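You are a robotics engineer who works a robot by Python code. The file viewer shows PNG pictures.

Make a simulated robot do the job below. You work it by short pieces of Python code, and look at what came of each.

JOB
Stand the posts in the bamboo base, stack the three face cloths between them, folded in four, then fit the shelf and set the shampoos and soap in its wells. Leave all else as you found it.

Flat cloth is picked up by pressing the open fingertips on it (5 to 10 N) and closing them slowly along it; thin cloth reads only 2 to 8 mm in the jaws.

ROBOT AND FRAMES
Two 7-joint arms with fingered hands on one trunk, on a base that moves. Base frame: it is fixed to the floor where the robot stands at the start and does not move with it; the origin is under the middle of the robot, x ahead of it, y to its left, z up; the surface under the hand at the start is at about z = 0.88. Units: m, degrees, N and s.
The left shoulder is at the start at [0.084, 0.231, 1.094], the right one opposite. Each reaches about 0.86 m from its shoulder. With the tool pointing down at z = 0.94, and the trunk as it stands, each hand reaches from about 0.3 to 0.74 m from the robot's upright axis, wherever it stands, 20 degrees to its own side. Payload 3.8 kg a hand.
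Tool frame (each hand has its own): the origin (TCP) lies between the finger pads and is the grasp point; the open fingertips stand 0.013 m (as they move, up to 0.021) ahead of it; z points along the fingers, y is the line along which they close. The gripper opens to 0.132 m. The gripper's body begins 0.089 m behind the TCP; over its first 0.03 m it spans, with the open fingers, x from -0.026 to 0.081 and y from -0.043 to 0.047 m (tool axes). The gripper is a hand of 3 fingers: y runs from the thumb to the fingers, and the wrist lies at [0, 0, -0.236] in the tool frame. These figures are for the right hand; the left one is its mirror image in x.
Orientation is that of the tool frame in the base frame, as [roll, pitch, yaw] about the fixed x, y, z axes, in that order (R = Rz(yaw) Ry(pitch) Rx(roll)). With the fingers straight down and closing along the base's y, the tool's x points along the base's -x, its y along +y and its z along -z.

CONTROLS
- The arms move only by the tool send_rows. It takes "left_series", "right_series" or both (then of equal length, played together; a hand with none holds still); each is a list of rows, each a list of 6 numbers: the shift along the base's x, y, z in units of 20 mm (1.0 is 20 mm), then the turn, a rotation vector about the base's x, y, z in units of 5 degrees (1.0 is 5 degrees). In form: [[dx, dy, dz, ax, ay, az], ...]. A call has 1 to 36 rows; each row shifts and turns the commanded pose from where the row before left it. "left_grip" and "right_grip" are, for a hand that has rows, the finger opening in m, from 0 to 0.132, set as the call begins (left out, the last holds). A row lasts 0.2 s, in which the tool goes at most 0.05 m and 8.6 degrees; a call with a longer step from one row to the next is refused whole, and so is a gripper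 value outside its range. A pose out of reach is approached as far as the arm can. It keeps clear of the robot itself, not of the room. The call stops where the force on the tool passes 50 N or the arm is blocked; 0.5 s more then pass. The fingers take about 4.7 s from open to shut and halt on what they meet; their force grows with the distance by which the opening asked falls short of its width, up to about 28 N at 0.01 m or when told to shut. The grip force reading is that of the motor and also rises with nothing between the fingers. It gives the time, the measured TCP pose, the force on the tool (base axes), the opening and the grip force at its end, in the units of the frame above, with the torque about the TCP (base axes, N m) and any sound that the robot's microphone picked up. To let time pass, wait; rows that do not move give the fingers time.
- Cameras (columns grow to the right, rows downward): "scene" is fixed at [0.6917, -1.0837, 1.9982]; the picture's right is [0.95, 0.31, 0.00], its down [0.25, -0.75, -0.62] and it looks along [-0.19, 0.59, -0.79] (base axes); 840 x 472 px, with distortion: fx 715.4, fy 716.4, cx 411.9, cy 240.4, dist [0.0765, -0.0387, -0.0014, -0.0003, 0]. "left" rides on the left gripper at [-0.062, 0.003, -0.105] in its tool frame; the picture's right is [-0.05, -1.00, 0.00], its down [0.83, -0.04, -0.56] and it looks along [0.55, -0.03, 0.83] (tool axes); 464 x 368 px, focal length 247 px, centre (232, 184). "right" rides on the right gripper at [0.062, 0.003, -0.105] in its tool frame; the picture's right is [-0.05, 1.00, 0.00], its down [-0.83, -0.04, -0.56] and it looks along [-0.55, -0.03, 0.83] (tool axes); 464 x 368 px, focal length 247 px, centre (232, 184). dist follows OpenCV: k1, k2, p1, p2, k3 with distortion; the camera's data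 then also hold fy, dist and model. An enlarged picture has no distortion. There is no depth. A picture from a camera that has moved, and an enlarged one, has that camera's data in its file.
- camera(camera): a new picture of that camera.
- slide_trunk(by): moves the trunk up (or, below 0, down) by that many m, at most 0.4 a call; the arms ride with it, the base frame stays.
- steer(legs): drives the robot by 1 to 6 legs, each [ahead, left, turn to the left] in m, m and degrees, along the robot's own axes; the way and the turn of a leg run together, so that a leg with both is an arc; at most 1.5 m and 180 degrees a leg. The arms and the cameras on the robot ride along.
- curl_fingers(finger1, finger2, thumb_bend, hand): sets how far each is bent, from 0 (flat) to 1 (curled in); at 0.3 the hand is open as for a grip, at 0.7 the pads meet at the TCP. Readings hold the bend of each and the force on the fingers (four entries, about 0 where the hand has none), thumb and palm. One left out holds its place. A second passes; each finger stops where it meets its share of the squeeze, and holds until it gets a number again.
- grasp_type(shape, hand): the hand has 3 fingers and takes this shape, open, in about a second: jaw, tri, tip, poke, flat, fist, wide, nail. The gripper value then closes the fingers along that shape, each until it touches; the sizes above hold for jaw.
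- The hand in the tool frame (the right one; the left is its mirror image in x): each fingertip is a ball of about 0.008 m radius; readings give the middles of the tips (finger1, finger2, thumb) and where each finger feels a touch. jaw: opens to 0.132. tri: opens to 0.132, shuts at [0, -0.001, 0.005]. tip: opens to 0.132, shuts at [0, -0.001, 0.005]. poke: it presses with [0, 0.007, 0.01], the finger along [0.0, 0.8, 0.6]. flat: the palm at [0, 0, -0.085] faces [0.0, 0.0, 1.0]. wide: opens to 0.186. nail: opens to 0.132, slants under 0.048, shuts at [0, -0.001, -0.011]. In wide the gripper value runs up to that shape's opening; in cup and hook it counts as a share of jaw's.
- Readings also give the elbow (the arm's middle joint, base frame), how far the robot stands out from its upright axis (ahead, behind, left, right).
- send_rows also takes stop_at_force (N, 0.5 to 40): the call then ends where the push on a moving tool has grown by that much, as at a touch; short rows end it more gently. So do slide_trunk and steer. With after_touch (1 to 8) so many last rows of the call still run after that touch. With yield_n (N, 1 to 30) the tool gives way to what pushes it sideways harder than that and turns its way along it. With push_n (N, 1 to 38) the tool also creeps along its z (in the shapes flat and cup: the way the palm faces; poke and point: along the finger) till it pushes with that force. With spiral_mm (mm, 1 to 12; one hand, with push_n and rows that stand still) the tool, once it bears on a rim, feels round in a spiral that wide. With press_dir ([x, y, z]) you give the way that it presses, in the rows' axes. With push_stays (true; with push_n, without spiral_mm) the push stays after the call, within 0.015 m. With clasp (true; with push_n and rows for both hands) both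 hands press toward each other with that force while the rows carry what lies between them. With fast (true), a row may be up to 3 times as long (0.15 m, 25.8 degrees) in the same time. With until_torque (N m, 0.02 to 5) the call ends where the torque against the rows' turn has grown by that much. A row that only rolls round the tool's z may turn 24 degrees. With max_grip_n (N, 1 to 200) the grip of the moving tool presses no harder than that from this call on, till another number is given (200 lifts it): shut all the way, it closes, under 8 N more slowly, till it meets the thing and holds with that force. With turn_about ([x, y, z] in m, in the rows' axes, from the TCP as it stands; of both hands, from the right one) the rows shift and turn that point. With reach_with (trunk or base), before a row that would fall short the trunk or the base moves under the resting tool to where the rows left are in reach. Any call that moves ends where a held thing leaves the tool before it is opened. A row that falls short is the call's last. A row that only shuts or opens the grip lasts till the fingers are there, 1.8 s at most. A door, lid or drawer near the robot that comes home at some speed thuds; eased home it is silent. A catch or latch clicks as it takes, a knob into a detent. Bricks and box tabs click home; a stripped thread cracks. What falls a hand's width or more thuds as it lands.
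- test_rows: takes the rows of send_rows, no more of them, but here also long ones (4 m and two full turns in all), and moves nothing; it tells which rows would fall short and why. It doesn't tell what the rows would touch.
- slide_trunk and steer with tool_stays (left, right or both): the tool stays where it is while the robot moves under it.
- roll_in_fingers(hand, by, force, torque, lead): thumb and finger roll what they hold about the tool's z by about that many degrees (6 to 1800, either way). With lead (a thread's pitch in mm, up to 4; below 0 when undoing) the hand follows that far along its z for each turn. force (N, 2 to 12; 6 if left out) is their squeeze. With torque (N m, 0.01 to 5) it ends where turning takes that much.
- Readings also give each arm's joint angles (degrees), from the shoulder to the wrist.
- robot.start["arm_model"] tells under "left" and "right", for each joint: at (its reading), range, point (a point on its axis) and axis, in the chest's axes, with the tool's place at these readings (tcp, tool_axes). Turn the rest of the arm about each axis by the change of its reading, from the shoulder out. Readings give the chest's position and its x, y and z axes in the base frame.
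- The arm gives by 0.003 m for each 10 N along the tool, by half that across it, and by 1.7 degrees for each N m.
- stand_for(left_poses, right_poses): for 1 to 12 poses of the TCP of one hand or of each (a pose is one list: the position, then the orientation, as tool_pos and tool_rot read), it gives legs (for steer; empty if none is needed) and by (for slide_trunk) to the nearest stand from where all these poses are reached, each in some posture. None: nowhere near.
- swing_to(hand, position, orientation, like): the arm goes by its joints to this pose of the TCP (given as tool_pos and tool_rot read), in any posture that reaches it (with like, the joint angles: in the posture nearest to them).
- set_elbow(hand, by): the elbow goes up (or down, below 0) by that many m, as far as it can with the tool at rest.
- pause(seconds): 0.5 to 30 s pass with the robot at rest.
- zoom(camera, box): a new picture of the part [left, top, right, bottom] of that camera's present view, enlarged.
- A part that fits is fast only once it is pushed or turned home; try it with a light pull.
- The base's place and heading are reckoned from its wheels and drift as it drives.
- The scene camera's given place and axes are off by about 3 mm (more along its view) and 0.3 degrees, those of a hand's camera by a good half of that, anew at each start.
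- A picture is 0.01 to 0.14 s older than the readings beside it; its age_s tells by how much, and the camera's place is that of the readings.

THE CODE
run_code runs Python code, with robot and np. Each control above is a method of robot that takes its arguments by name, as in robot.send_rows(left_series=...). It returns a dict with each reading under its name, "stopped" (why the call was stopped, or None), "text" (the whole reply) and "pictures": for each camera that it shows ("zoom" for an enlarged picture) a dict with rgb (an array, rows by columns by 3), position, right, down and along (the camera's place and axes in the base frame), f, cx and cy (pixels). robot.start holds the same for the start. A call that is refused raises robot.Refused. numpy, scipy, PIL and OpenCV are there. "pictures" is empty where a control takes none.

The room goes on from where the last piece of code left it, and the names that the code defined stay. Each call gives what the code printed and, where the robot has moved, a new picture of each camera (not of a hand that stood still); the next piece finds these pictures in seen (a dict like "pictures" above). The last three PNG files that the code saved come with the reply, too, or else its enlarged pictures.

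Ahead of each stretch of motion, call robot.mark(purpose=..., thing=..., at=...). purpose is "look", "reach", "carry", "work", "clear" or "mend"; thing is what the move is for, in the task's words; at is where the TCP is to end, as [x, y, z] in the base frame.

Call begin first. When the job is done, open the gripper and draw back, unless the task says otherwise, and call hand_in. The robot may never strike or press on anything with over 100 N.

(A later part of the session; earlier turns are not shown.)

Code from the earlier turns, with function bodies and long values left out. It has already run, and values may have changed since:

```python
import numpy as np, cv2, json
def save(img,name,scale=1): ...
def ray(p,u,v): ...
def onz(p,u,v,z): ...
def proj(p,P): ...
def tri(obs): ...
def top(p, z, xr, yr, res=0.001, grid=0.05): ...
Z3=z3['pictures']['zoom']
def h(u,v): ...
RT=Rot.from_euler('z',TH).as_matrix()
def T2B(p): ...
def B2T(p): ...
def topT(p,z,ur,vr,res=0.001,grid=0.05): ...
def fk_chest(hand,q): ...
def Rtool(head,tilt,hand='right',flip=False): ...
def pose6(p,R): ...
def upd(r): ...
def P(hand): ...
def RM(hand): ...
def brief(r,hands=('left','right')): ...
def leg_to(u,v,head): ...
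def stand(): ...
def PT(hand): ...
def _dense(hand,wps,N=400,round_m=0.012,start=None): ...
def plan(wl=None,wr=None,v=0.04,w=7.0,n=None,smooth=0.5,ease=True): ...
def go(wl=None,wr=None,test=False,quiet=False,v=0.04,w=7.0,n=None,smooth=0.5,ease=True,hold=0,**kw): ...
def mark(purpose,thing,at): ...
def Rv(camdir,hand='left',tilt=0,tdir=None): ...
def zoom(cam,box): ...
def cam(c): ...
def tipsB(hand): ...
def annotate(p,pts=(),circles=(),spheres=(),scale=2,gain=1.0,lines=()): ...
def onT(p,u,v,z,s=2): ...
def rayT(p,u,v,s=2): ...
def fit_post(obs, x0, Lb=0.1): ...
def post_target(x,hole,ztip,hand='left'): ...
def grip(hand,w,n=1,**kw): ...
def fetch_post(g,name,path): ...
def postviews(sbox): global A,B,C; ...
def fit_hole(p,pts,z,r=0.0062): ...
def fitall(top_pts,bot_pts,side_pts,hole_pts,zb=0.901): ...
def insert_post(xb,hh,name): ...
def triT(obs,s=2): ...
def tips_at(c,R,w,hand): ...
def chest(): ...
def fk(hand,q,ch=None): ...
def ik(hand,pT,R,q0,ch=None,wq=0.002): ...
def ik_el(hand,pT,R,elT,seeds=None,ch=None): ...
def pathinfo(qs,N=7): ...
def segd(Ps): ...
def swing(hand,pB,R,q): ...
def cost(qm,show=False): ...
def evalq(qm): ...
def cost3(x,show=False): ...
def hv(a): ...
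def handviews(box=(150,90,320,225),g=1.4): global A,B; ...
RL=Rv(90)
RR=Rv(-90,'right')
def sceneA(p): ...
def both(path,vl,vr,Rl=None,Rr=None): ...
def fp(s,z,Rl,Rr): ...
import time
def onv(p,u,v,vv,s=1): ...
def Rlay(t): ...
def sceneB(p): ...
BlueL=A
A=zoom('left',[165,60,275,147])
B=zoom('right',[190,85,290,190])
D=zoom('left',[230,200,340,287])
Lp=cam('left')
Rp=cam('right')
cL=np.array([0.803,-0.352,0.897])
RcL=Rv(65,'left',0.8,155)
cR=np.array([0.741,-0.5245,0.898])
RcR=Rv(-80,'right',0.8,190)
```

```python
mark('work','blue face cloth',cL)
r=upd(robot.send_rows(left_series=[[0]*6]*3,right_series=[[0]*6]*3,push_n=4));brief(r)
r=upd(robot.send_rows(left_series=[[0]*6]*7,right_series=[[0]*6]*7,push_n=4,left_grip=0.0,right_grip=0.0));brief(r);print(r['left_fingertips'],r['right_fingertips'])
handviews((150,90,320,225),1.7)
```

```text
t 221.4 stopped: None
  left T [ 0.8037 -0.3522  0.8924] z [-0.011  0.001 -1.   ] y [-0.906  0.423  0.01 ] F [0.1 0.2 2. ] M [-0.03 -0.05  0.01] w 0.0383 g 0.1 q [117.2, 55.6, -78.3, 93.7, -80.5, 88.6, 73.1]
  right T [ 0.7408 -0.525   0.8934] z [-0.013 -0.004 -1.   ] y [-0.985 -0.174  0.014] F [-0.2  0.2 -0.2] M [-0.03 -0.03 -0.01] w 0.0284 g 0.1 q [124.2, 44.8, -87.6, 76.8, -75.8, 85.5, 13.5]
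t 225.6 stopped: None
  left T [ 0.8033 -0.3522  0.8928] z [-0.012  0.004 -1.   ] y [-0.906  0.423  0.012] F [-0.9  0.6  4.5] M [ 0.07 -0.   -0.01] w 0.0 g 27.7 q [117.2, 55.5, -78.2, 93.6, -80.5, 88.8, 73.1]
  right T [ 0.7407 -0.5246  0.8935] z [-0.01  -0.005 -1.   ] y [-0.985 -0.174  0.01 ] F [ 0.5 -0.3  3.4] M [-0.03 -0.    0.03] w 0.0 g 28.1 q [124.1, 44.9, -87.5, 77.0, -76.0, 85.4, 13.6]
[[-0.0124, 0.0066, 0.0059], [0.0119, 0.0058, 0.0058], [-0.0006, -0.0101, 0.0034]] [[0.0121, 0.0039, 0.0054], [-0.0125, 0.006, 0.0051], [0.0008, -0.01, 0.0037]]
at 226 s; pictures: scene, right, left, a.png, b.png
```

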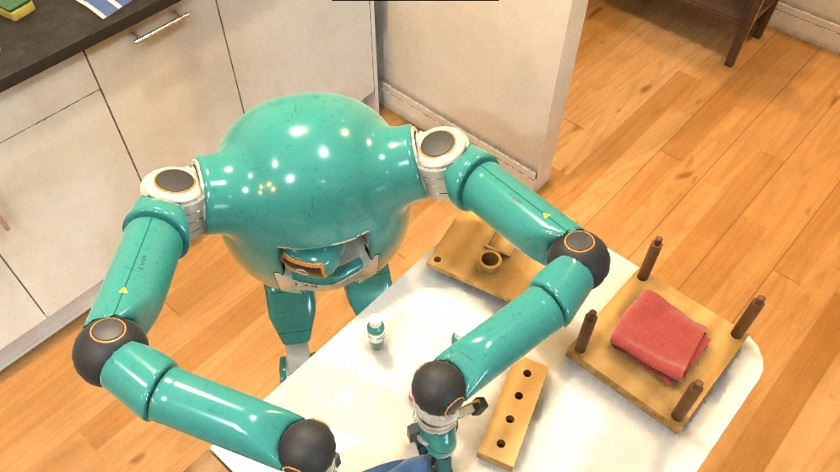

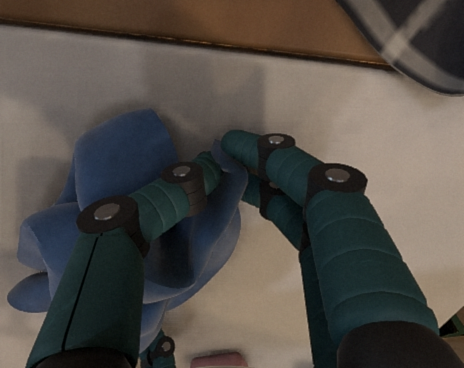

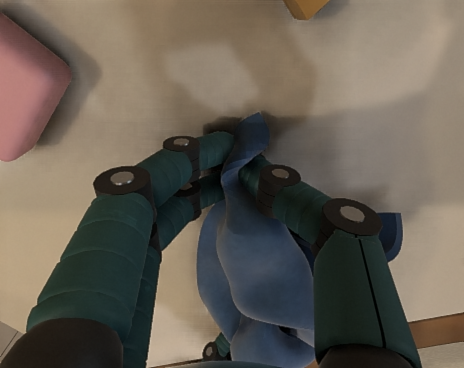

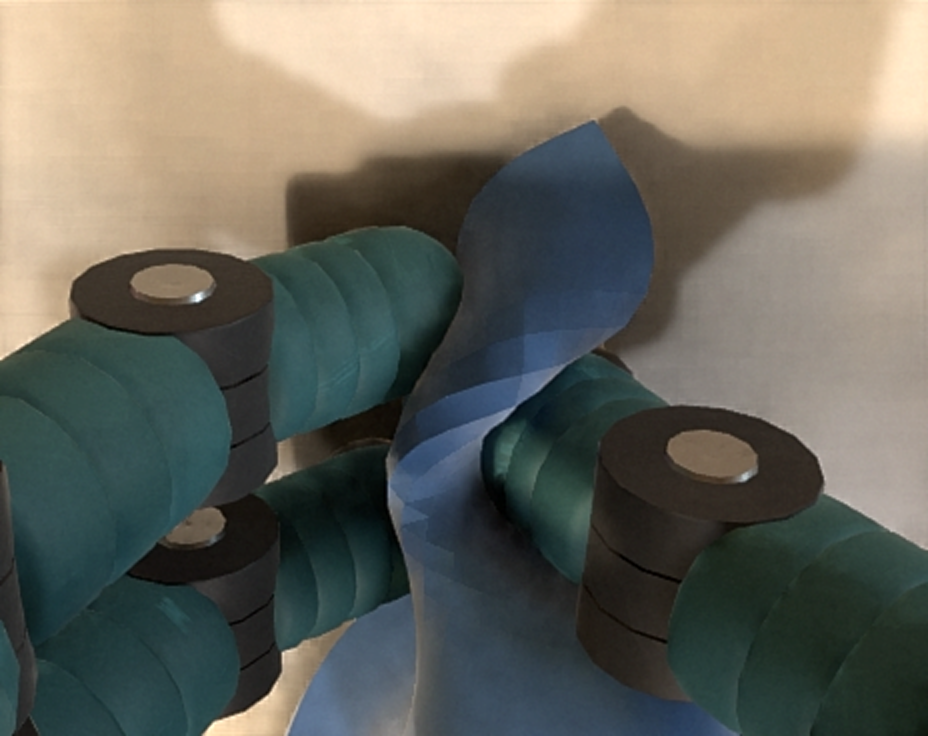

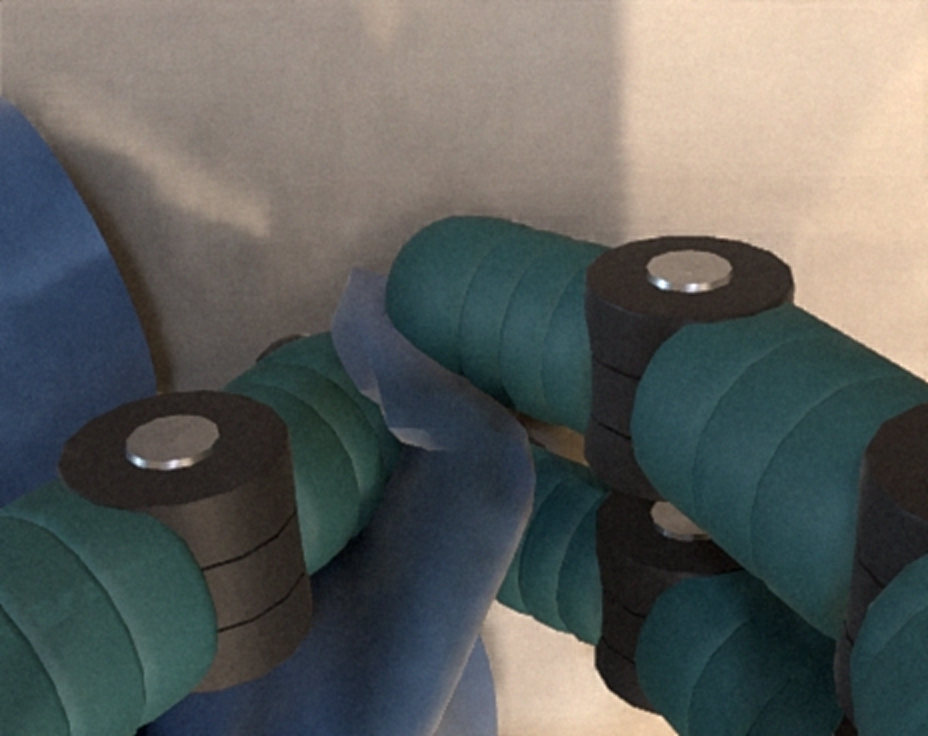

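```python
wl=[([0.80,-0.352,0.94],Rv(68)),([0.76,-0.35,1.04],Rv(80)),([0.71,-0.344,1.15],RL)]
wr=[([0.74,-0.527,0.94],Rv(-82,'right')),([0.73,-0.54,1.04],RR),([0.71,-0.546,1.15],RR)]
t=go(wl,wr,test=True,v=0.025)
if 'every row is in reach' in t['text']:
    mark('work','blue face cloth',wl[-1][0])
    r=go(wl,wr,v=0.025)
    time.sleep(1.5)
    C=zoom('scene',[220,280,460,472]);save(annotate(C,scale=1),'c.png')
    handviews((110,30,370,236),1.6)
```

```text
14 rows; every row is in reach
left fingertips at the last pose, as now bent (base frame): [[0.506, -0.592, 1.143], [0.496, -0.614, 1.143], [0.517, -0.61, 1.145]]
right fingertips at the last pose, as now bent (base frame): [[0.415, -0.799, 1.142], [0.424, -0.776, 1.142], [0.433, -0.793, 1.143]]
t 228.9 stopped: None
  left T [ 0.7096 -0.344   1.1484] z [-0.003 -0.002 -1.   ] y [-1.     0.002  0.003] F [-0.  -0.9 -0.5] M [-0.02 -0.01 -0.05] w 0.0 g 27.9 q [147.3, 52.7, -75.0, 84.6, -57.2, 108.8, 105.2]
  right T [ 0.7102 -0.5454  1.1476] z [-0.002 -0.002 -1.   ] y [-1.    -0.002  0.002] F [-0.1  1.4 -0.6] M [-0.06  0.01  0.03] w 0.0 g 27.4 q [147.6, 45.4, -86.6, 55.3, -63.2, 110.3, 10.7]
at 231 s; pictures: scene, right, left, c.png, a.png, b.png
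```

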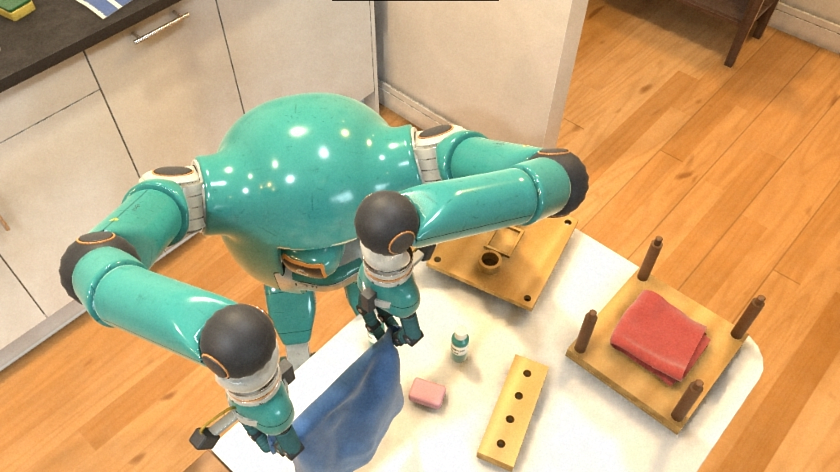

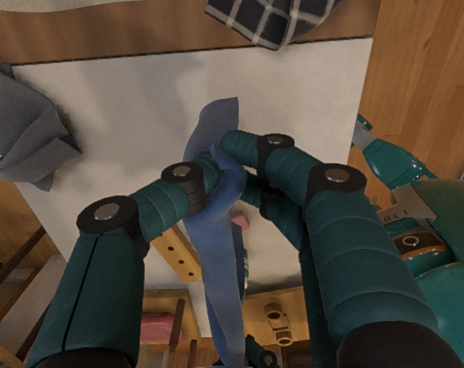

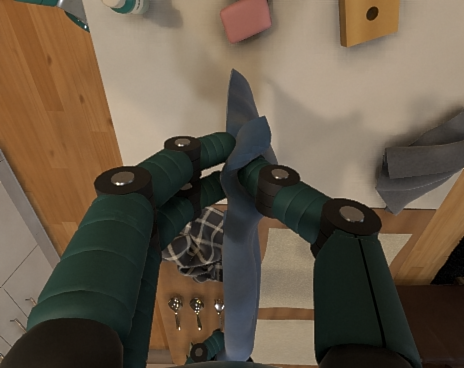

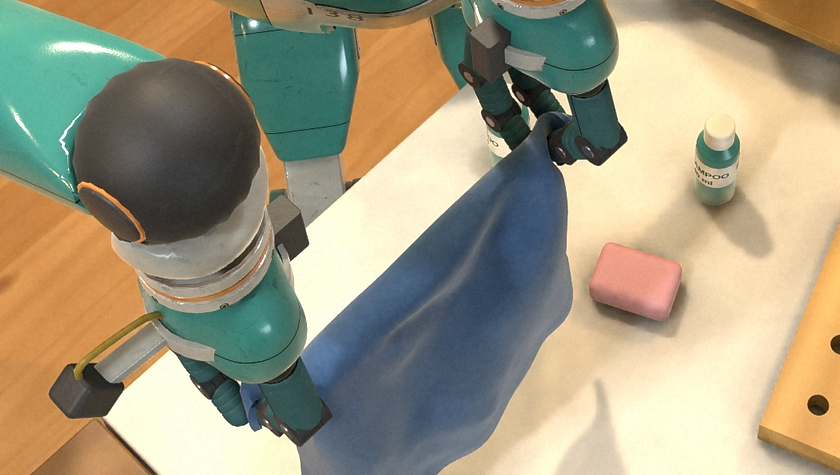

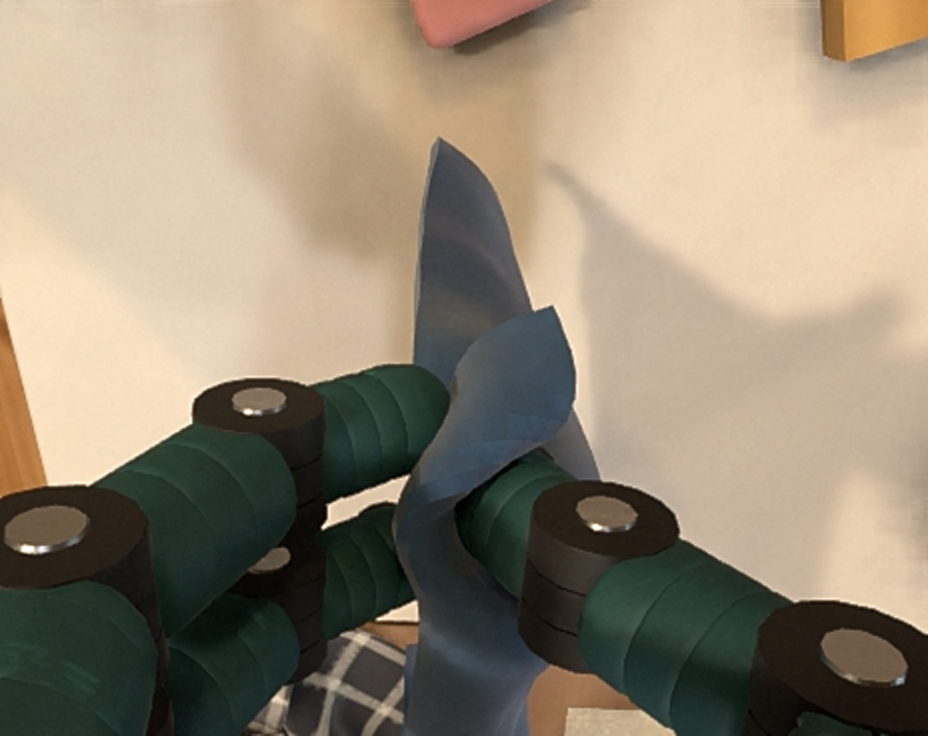

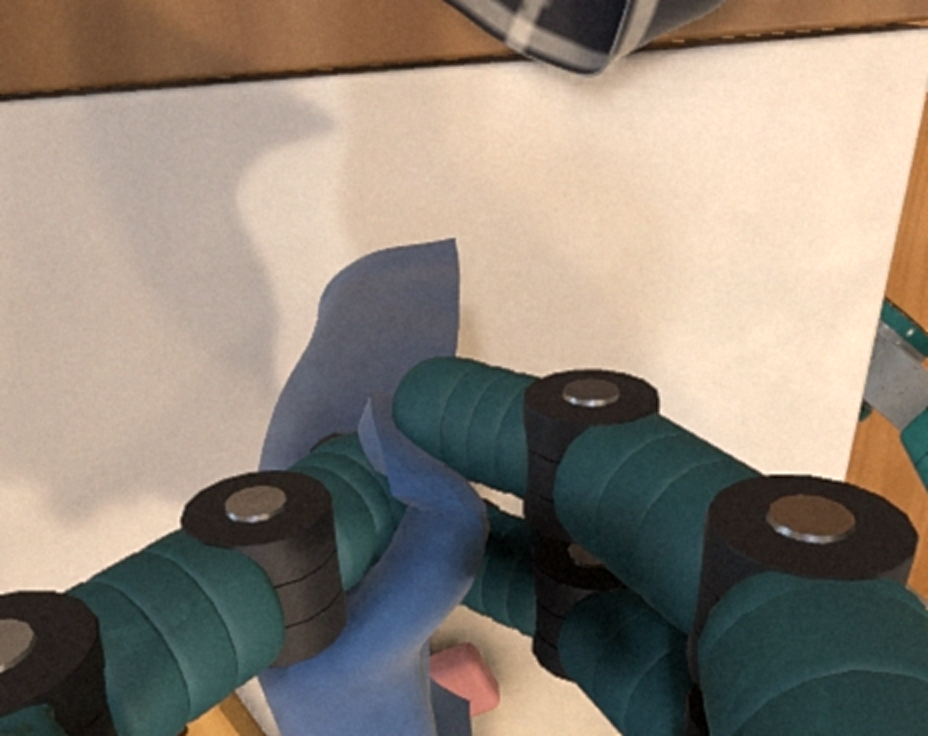

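```python
print(triT([(A,440,137),(B,470,703)]))
X,e=tri([(A,219.75,68.25),(sceneA(C),571,290)]);print(B2T(X),e)
Rp=cam('right');Lp=cam('left')
for z in(0.90,0.92,0.94): print(z,onT(B,455,238,z),onT(A,440,137,z))
D=zoom('right',[190,190,290,300]);E=zoom('left',[200,180,300,300])
save(annotate(D,gain=1.6),'a.png');save(annotate(E,gain=1.6),'b.png')
```

```text
(array([ 0.7076, -0.3282,  0.9588]), [2.1, 2.1])
[ 0.7107 -0.3315  0.9337] [0.9, 0.9]
0.9 [ 0.7039 -0.5181  0.9   ] [ 0.7103 -0.3372  0.9   ]
0.92 [ 0.7041 -0.5232  0.92  ] [ 0.7101 -0.3341  0.92  ]
0.94 [ 0.7043 -0.5283  0.94  ] [ 0.7099 -0.3311  0.94  ]
at 231 s; pictures: a.png, b.png
```

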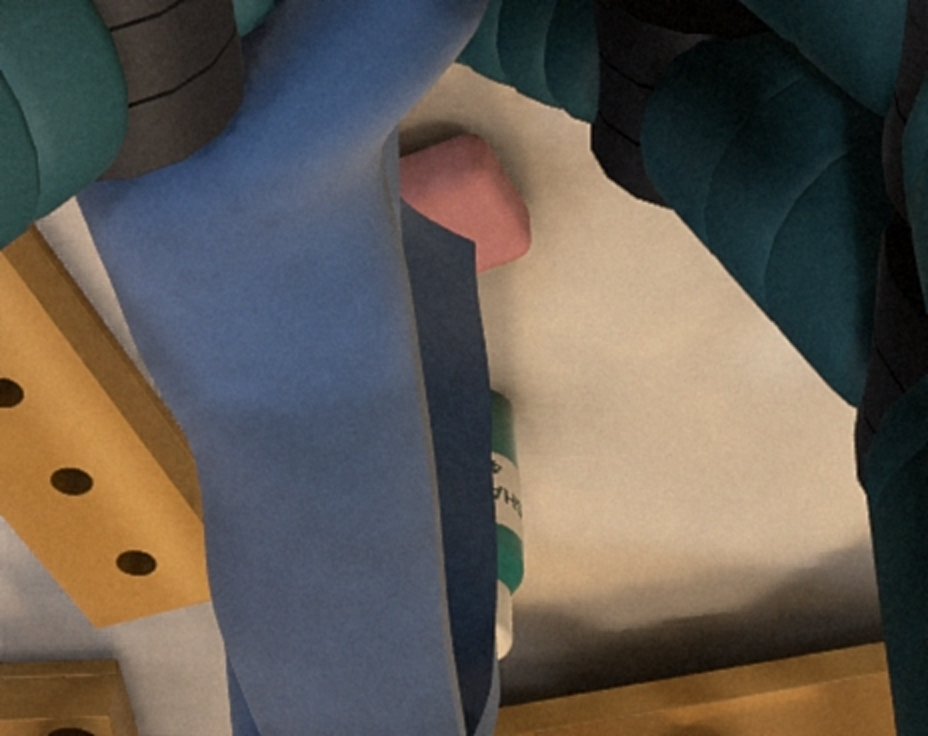

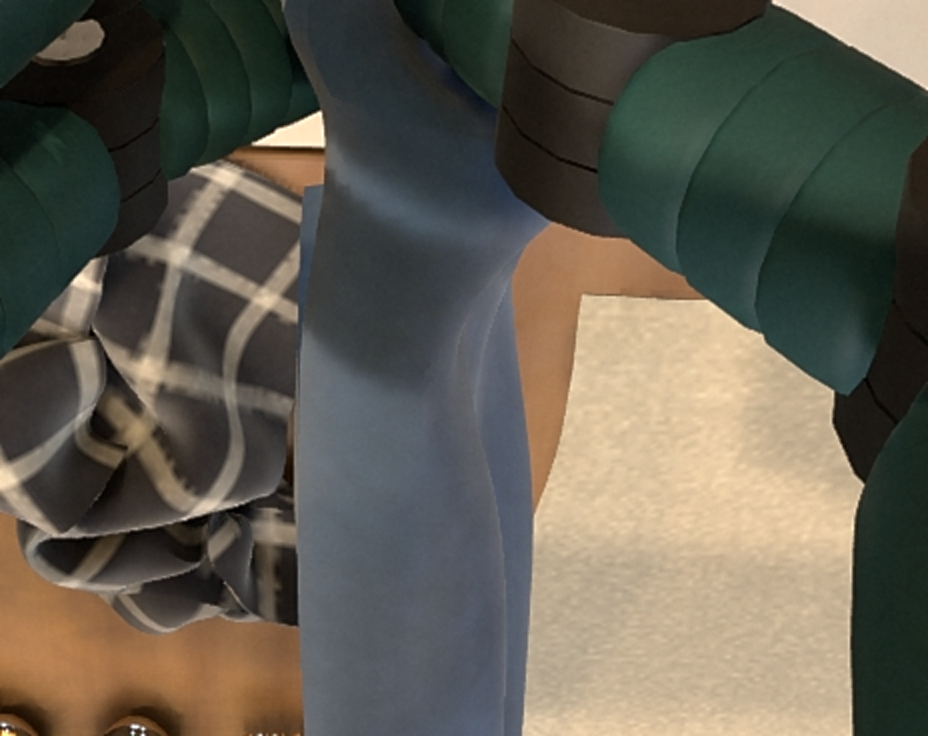

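```python
print(triT([(A,440,137),(D,476,243)]),triT([(B,455,238),(E,304,187)]))
print(triT([(A,552,306),(cam('scene'),0,0)]) if False else '')
print(onT(A,552,306,1.135),onT(B,372,398,1.135))
wl=[([0.80,-0.346,1.135],Rv(90,'left',18,0))];wr=[([0.80,-0.546,1.135],Rv(-90,'right',18,0))]
go(wl,wr,test=True)
```

```text
(array([ 0.7075, -0.3284,  0.9579]), [2.3, 2.3]) (array([ 0.7053, -0.5322,  0.9556]), [0.9, 0.9])

[ 0.7244 -0.3216  1.135 ] [ 0.7189 -0.556   1.135 ]
5 rows; every row is in reach
left fingertips at the last pose, as now bent (base frame): [[0.591, -0.632, 1.128], [0.58, -0.653, 1.128], [0.599, -0.649, 1.135]]
right fingertips at the last pose, as now bent (base frame): [[0.499, -0.837, 1.129], [0.508, -0.814, 1.128], [0.515, -0.831, 1.134]]
at 231 s; pictures: scene
```

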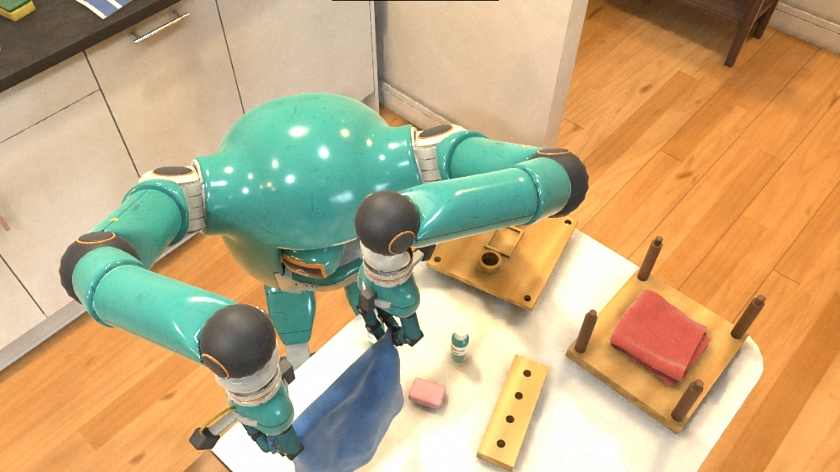

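```python
path=[(0.795,1.135,18),(0.785,1.088,16),(0.74,1.04,10),(0.66,0.995,3),(0.565,0.972,0)]
wl=[([u,-0.350,z],Rv(90,'left',t_,0)) for u,z,t_ in path];wr=[([u,-0.551,z],Rv(-90,'right',t_,0)) for u,z,t_ in path]
t=go(wl,wr,test=True,v=0.022)
if 'every row is in reach' in t['text']:
    mark('work','blue face cloth',wl[-1][0])
    r=go(wl,wr,v=0.022)
    C=zoom('scene',[200,300,440,472]);save(annotate(C,scale=1),'c.png')
```

```text
20 rows; every row is in reach
left fingertips at the last pose, as now bent (base frame): [[0.373, -0.538, 0.966], [0.362, -0.56, 0.966], [0.382, -0.556, 0.968]]
right fingertips at the last pose, as now bent (base frame): [[0.281, -0.745, 0.967], [0.289, -0.722, 0.966], [0.298, -0.739, 0.968]]
t 235.0 stopped: None
  left T [ 0.5653 -0.3501  0.9725] z [ 0.003  0.002 -1.   ] y [-1.    -0.003 -0.003] F [ 0.  -0.8 -0.2] M [-0.04 -0.02 -0.03] w 0.0 g 27.8 q [138.1, 42.8, -77.7, 116.8, -65.4, 84.7, 137.7]
  right T [ 0.5643 -0.5519  0.9718] z [ 0.005  0.    -1.   ] y [-1.     0.    -0.005] F [-0.1  1.4 -0.3] M [-0.07 -0.01  0.03] w 0.0 g 27.9 q [134.9, 77.6, -89.5, 115.4, -67.4, 87.1, 30.6]
at 235 s; pictures: scene, right, left, c.png
```

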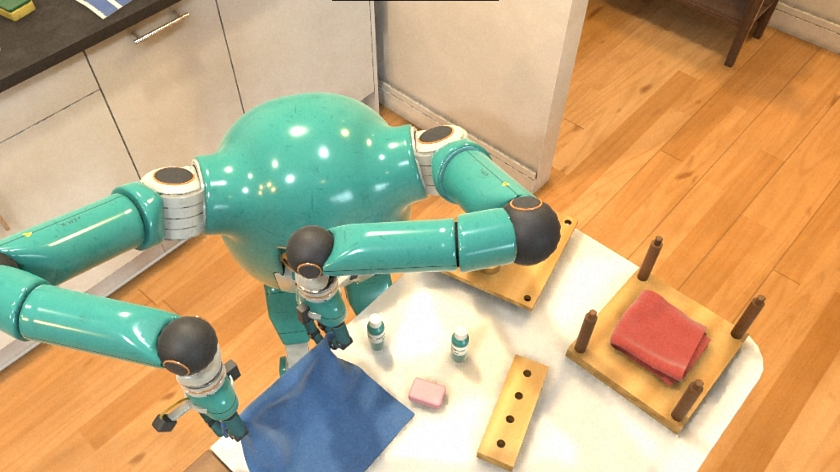

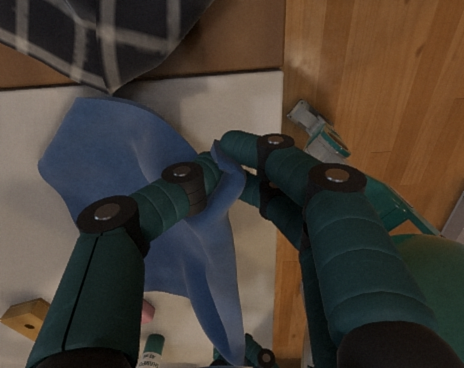

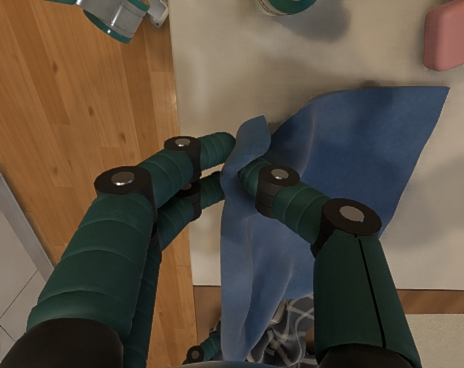

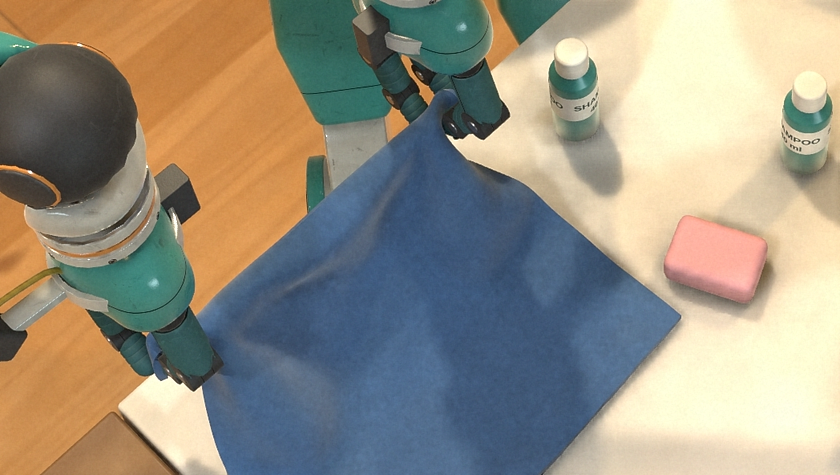

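```python
print(PT('left'),PT('right'))
```

```text
[ 0.5653 -0.3501  0.9725] [ 0.5643 -0.5519  0.9718]
at 235 s; pictures: none, as the robot has not moved
```

```python
S=cam('scene');Lc=cam('left');Rc=cam('right')
Z=zoom('scene',(330,170,560,400))
save(annotate(S,scale=1.6),'s.png')
save(np.hstack([annotate(Lc,gain=1.3),annotate(Rc,gain=1.3)]),'h.png')
save(annotate(Z,gain=1.3),'z.png')
```

```text
at 235 s; pictures: s.png, h.png, z.png
```

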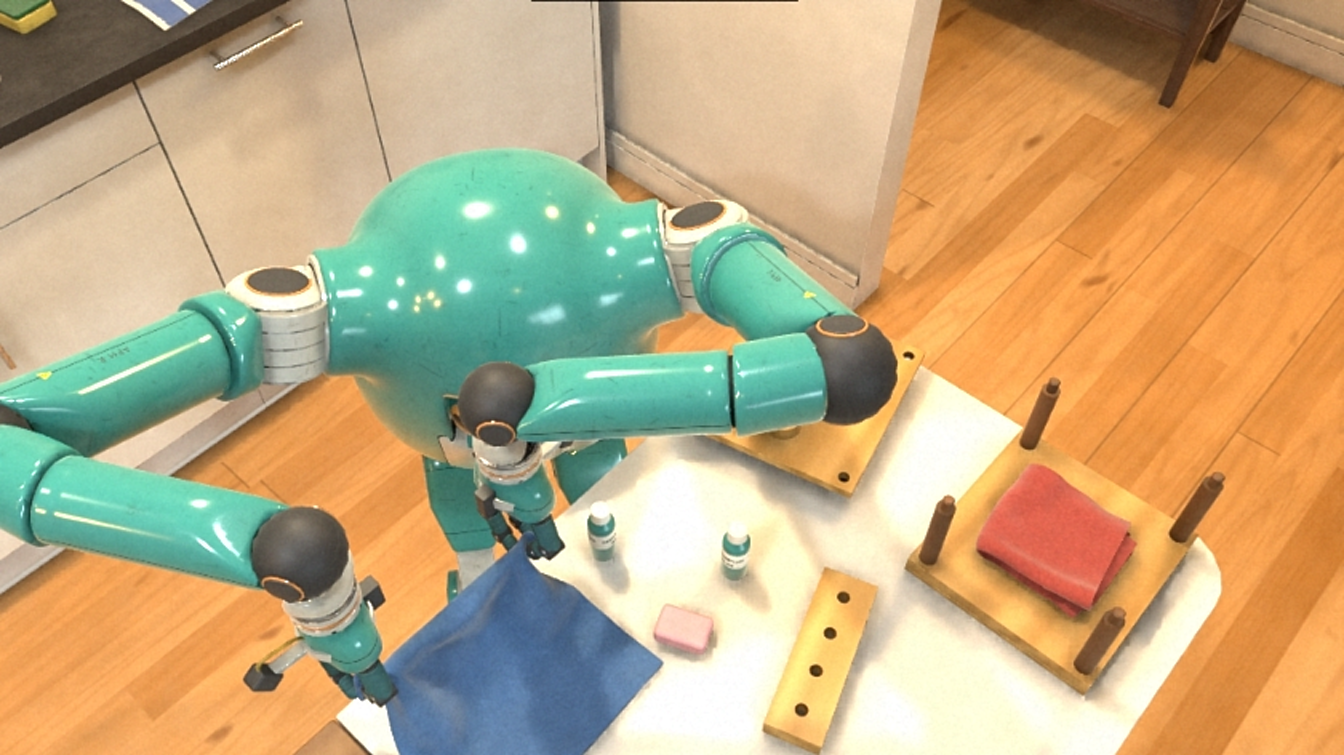

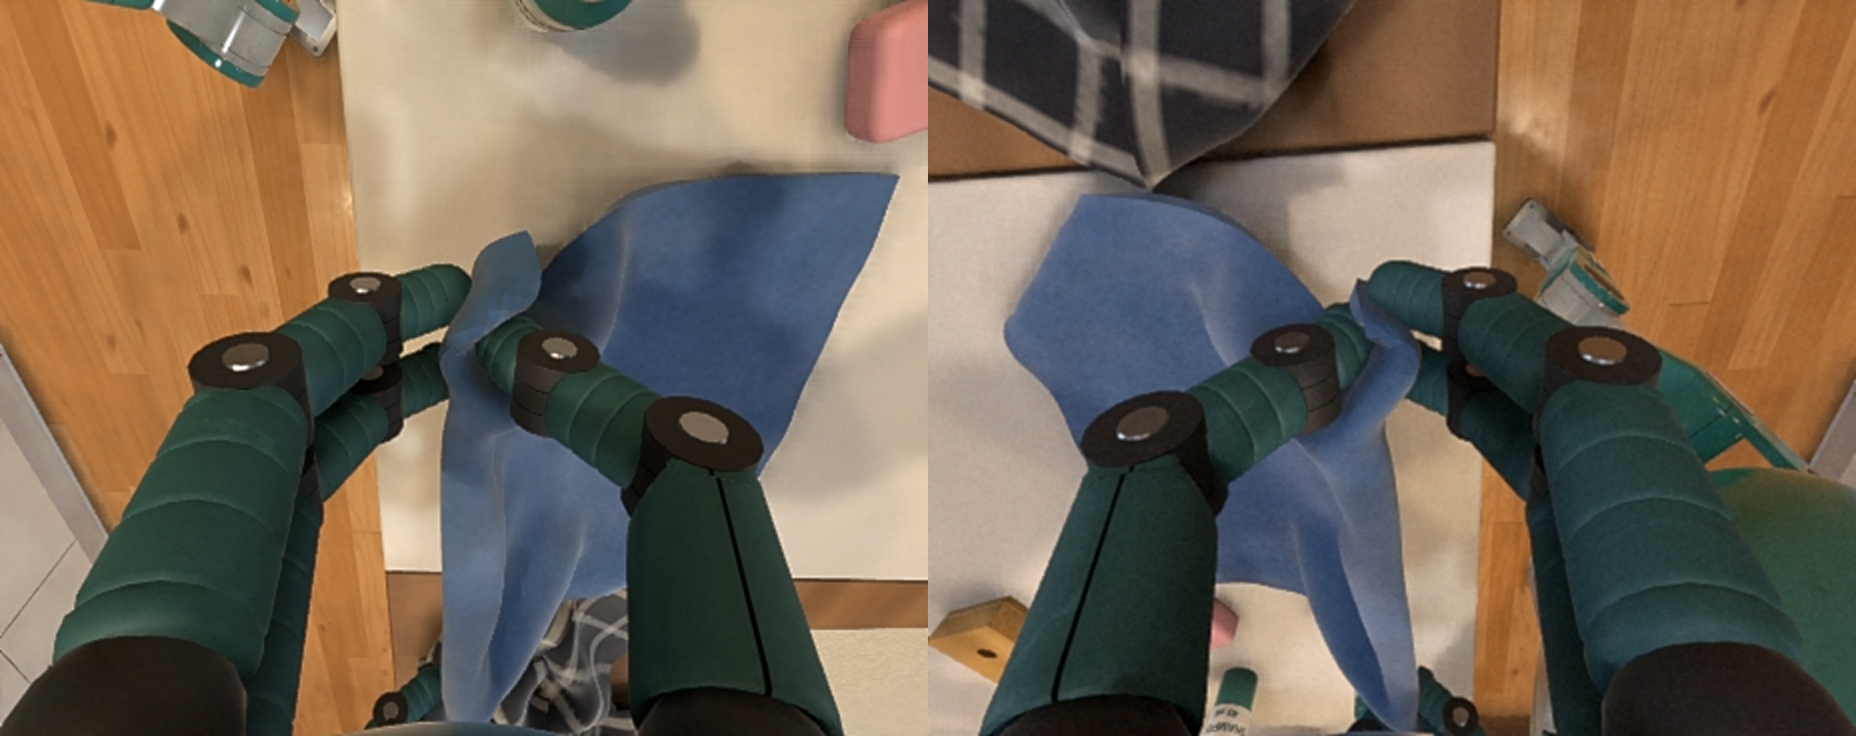

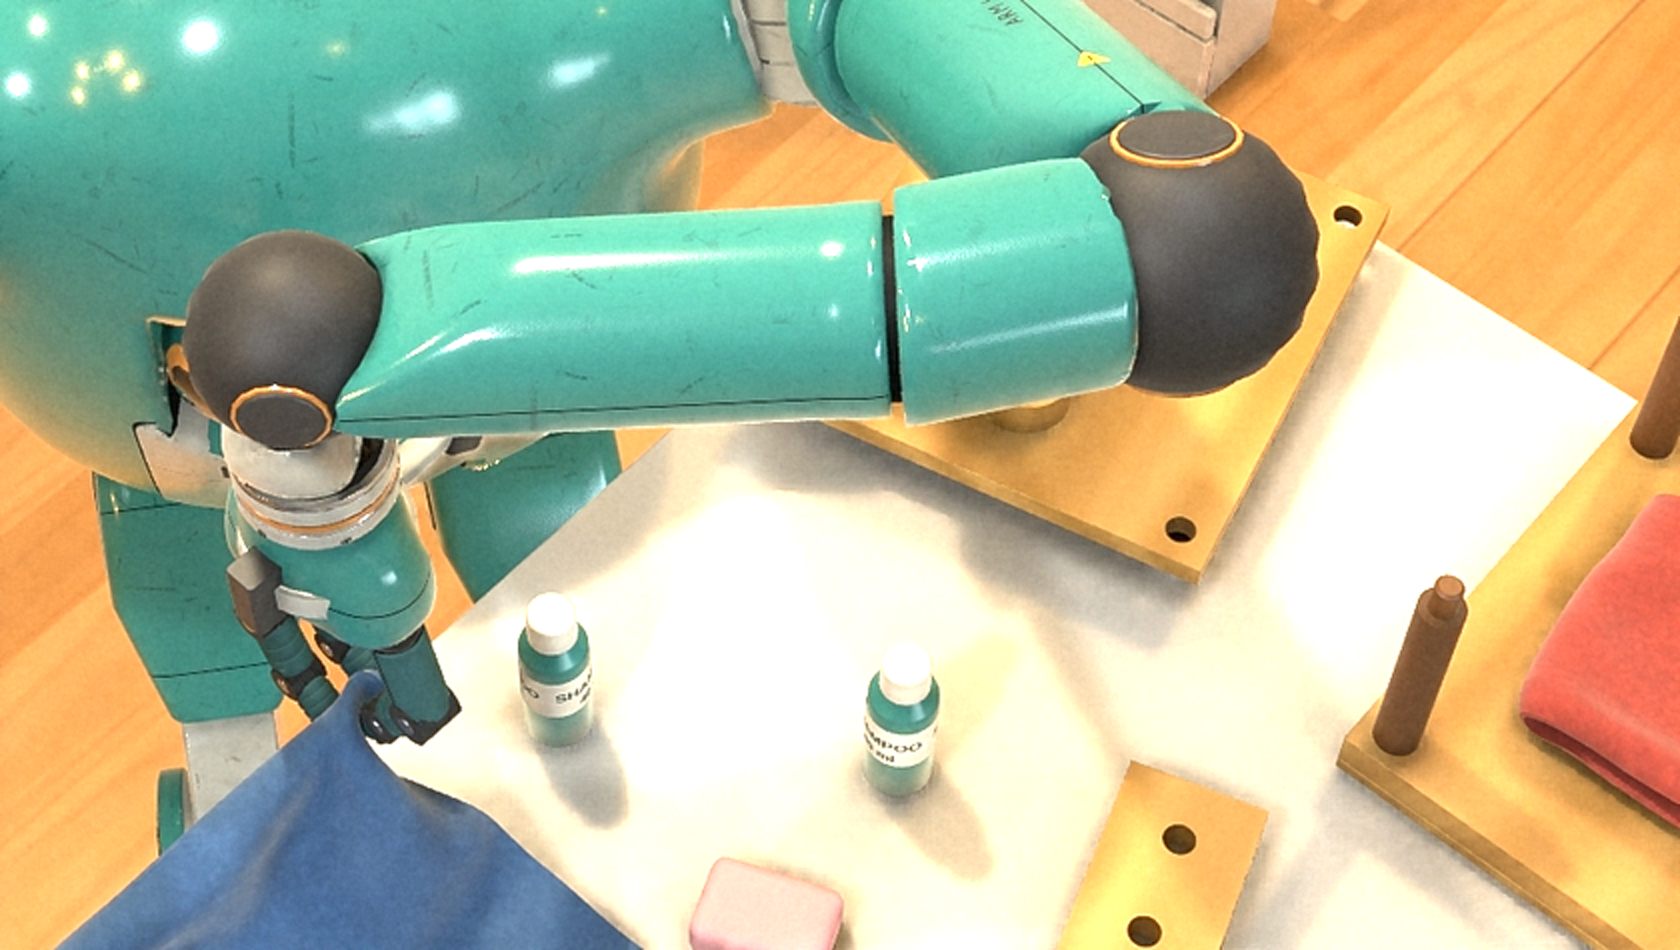

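```python
Z=zoom('right',(10,70,190,230))
save(annotate(Z,gain=1.8),'z.png')
for q in [(1080-928,196),(1005-928,325),(1010-928,345),(1082-928,445),(1205-928,203),(1320-928,305),(1218-928,583),(1305-928,597)]:
    print('R',q,onT(Rc,*q,0.882))
for q in [(897,175),(760,470),(640,193),(545,262),(625,585),(570,600)]:
    print('L',q,onT(Lc,*q,0.882))
print('S',onT(sceneA(S),662,663,0.882,1.6),onT(sceneA(S),585,754,0.882,1.6),onT(sceneA(S),570,585,0.885,1.6))
a=topT(Rc,0.882,(0.5,0.85),(-0.62,-0.28),res=0.0005);b=topT(Lc,0.882,(0.5,0.85),(-0.62,-0.28),res=0.0005)
save(np.clip(np.hstack([a,b])*1.3,0,255),'t.png')
```

```text
R (152, 196) [ 0.685  -0.5694  0.882 ]
R (77, 325) [ 0.7417 -0.5156  0.882 ]
R (82, 345) [ 0.7445 -0.5052  0.882 ]
R (154, 445) [ 0.7361 -0.4426  0.882 ]
R (277, 203) [ 0.6374 -0.5644  0.882 ]
R (392, 305) [ 0.5986 -0.5184  0.882 ]
R (290, 583) [ 0.6947 -0.316   0.882 ]
R (377, 597) [ 0.6387 -0.297   0.882 ]
L (897, 175) [ 0.7279 -0.3226  0.882 ]
L (760, 470) [ 0.7358 -0.477   0.882 ]
L (640, 193) [ 0.6325 -0.3345  0.882 ]
L (545, 262) [ 0.6001 -0.3642  0.882 ]
L (625, 585) [ 0.6866 -0.5864  0.882 ]
L (570, 600) [ 0.6529 -0.6055  0.882 ]
S [ 0.7304 -0.3219  0.882 ] [ 0.7383 -0.443   0.882 ] [ 0.5971 -0.3238  0.885 ]
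at 235 s; pictures: z.png, t.png
```

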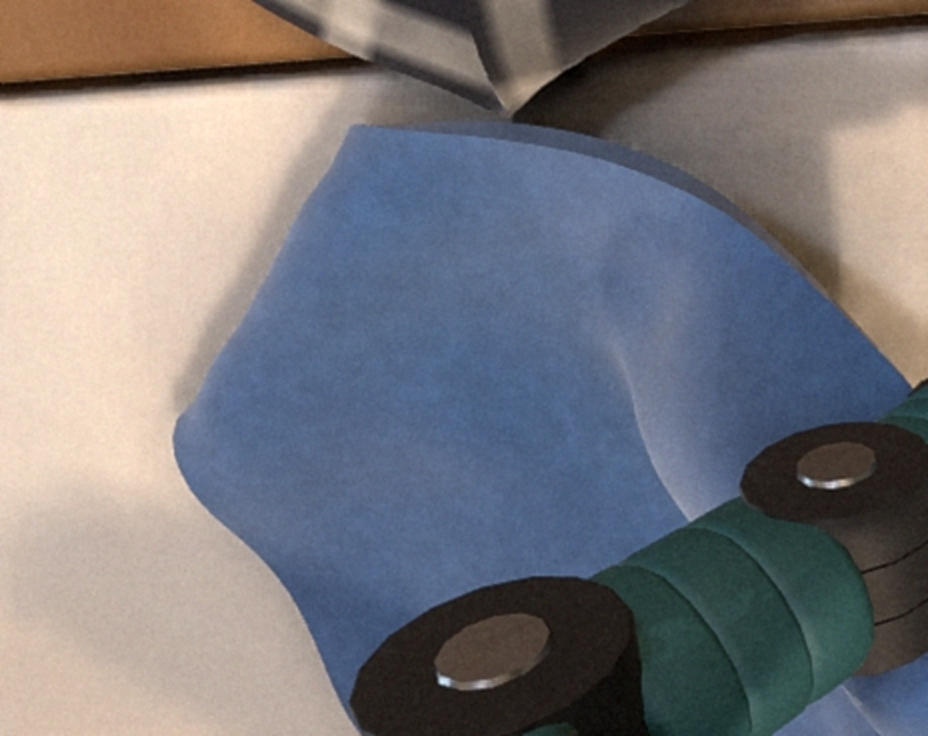

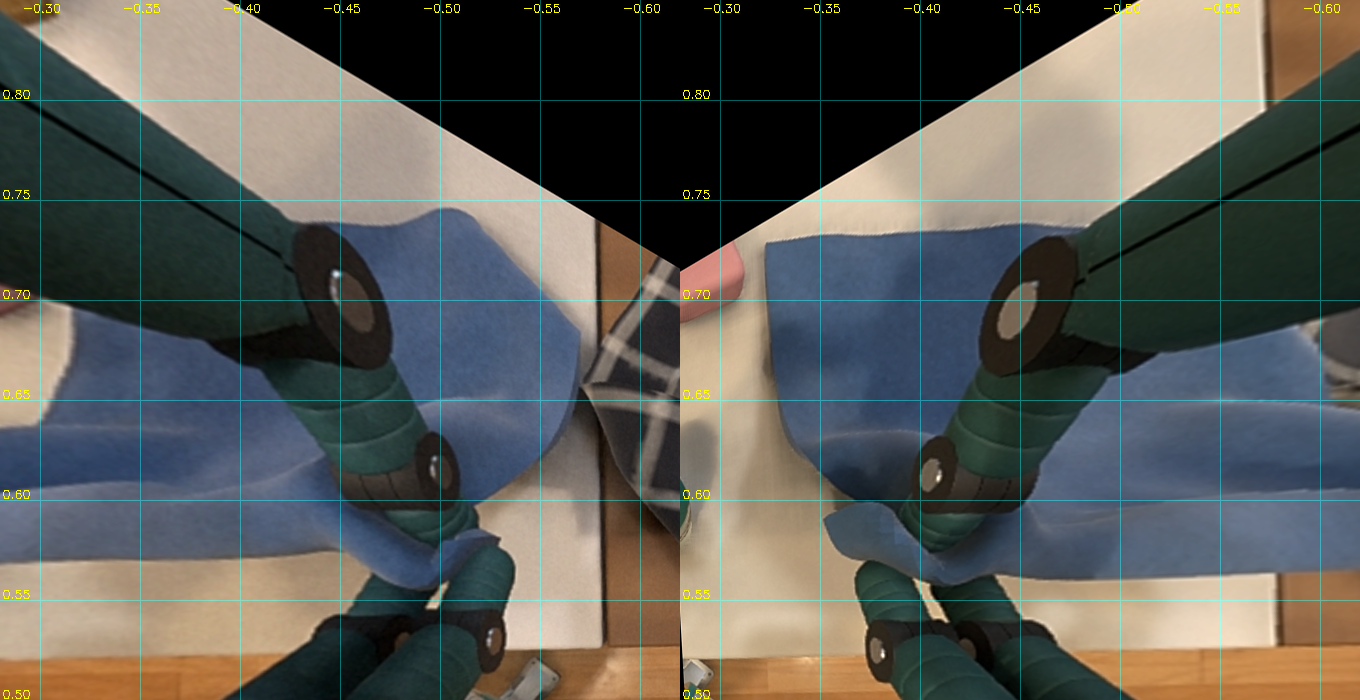

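```python
RRt=lambda t: Rv(-90,'right',t,0)
RLt=lambda t: Rv(90,'left',t,0)
wl=[((0.63,-0.350,1.04),RLt(3)),((0.73,-0.350,1.10),RLt(8)),((0.865,-0.352,1.115),RLt(14))]
wr=[((0.63,-0.552,1.04),RRt(5)),((0.73,-0.552,1.10),RRt(14)),((0.865,-0.554,1.115),RRt(25))]
r=go(wl,wr,test=True,v=0.03)
```

```text
14 rows; every row is in reach
left fingertips at the last pose, as now bent (base frame): [[0.647, -0.663, 1.108], [0.636, -0.685, 1.109], [0.655, -0.68, 1.114]]
right fingertips at the last pose, as now bent (base frame): [[0.557, -0.871, 1.109], [0.565, -0.848, 1.107], [0.572, -0.865, 1.115]]
at 235 s; pictures: scene
```

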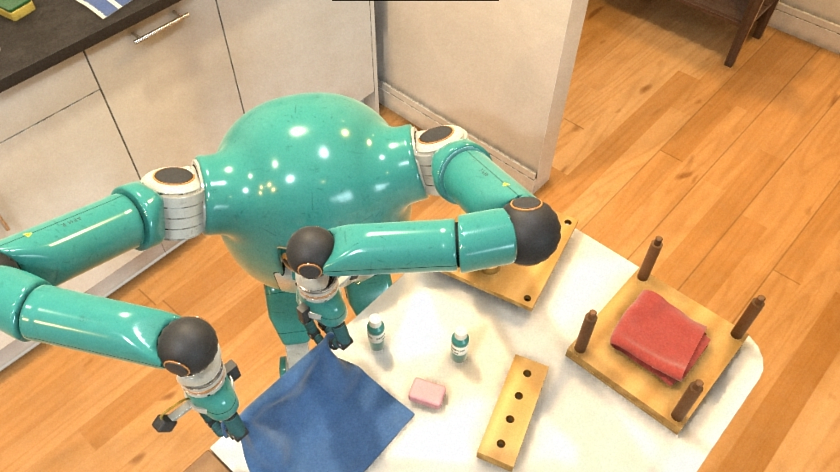

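```python
mark('mend','blue face cloth',(0.865,-0.352,1.115))
r=go(wl,wr,v=0.03)
```

```text
t 238.5 stopped: None
  left T [ 0.8651 -0.3521  1.115 ] z [ 0.237 -0.    -0.972] y [-0.972  0.002 -0.237] F [-0.3 -0.8  0. ] M [-0.03 -0.03 -0.04] w 0.0 g 27.9 q [143.6, 53.7, -84.0, 73.5, -77.2, 104.2, 84.2]
  right T [ 0.8647 -0.5536  1.1145] z [ 0.415  0.004 -0.91 ] y [-0.91  -0.    -0.415] F [-0.3  1.4 -0.6] M [-0.05 -0.02  0.04] w 0.0 g 28.4 q [140.2, 35.2, -82.7, 40.5, -73.2, 83.7, 3.7]
at 238 s; pictures: scene, right, left
```

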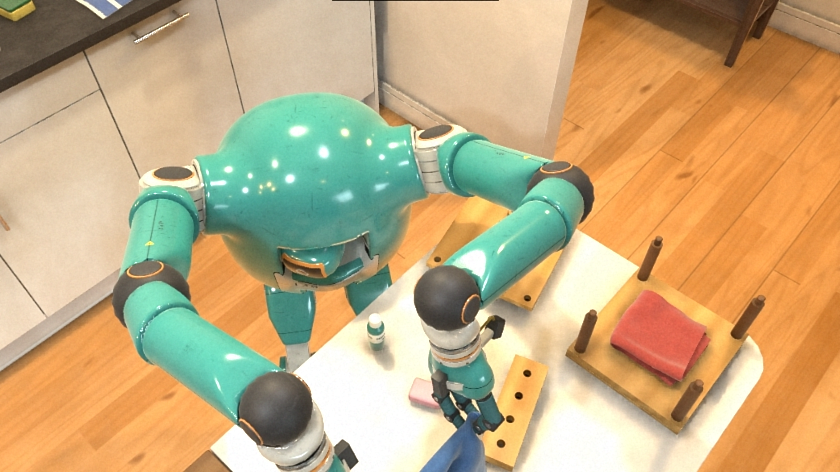

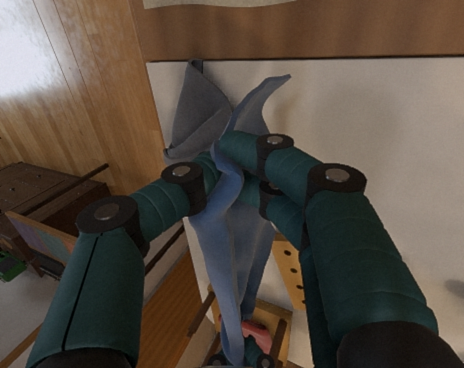

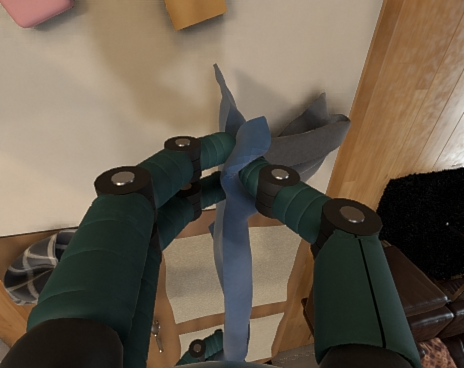

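```python
Lc=seen['left'];Rc=seen['right']
A=zoom('left',(170,40,300,280));B=zoom('right',(190,50,320,340))
a=annotate(A,gain=1.6);b=annotate(B,gain=1.8)
print(a.shape,b.shape)
save(a,'a.png');save(b,'b.png')
print(triT([(Rc,290,75),(Lc,210,229)],s=1))
print(triT([(Rc,247,320),(Lc,215,65)],s=1))
for z in (0.89,0.90,0.91,0.92,0.93): print(z,onT(Rc,290,75,z,1),onT(Lc,215,65,z,1))
```

```text
(736, 928, 3) (736, 928, 3)
(array([ 0.8818, -0.564 ,  0.9381]), [2.2, 2.2])
(array([ 0.8728, -0.3145,  1.0662]), [7.8, 7.8])
0.89 [ 0.8905 -0.5548  0.89  ] [ 0.8979 -0.3391  0.89  ]
0.9 [ 0.8883 -0.5567  0.9   ] [ 0.896  -0.3376  0.9   ]
0.91 [ 0.886  -0.5586  0.91  ] [ 0.8941 -0.3362  0.91  ]
0.92 [ 0.8837 -0.5605  0.92  ] [ 0.8923 -0.3347  0.92  ]
0.93 [ 0.8814 -0.5625  0.93  ] [ 0.8904 -0.3332  0.93  ]
at 241 s; pictures: a.png, b.png
```

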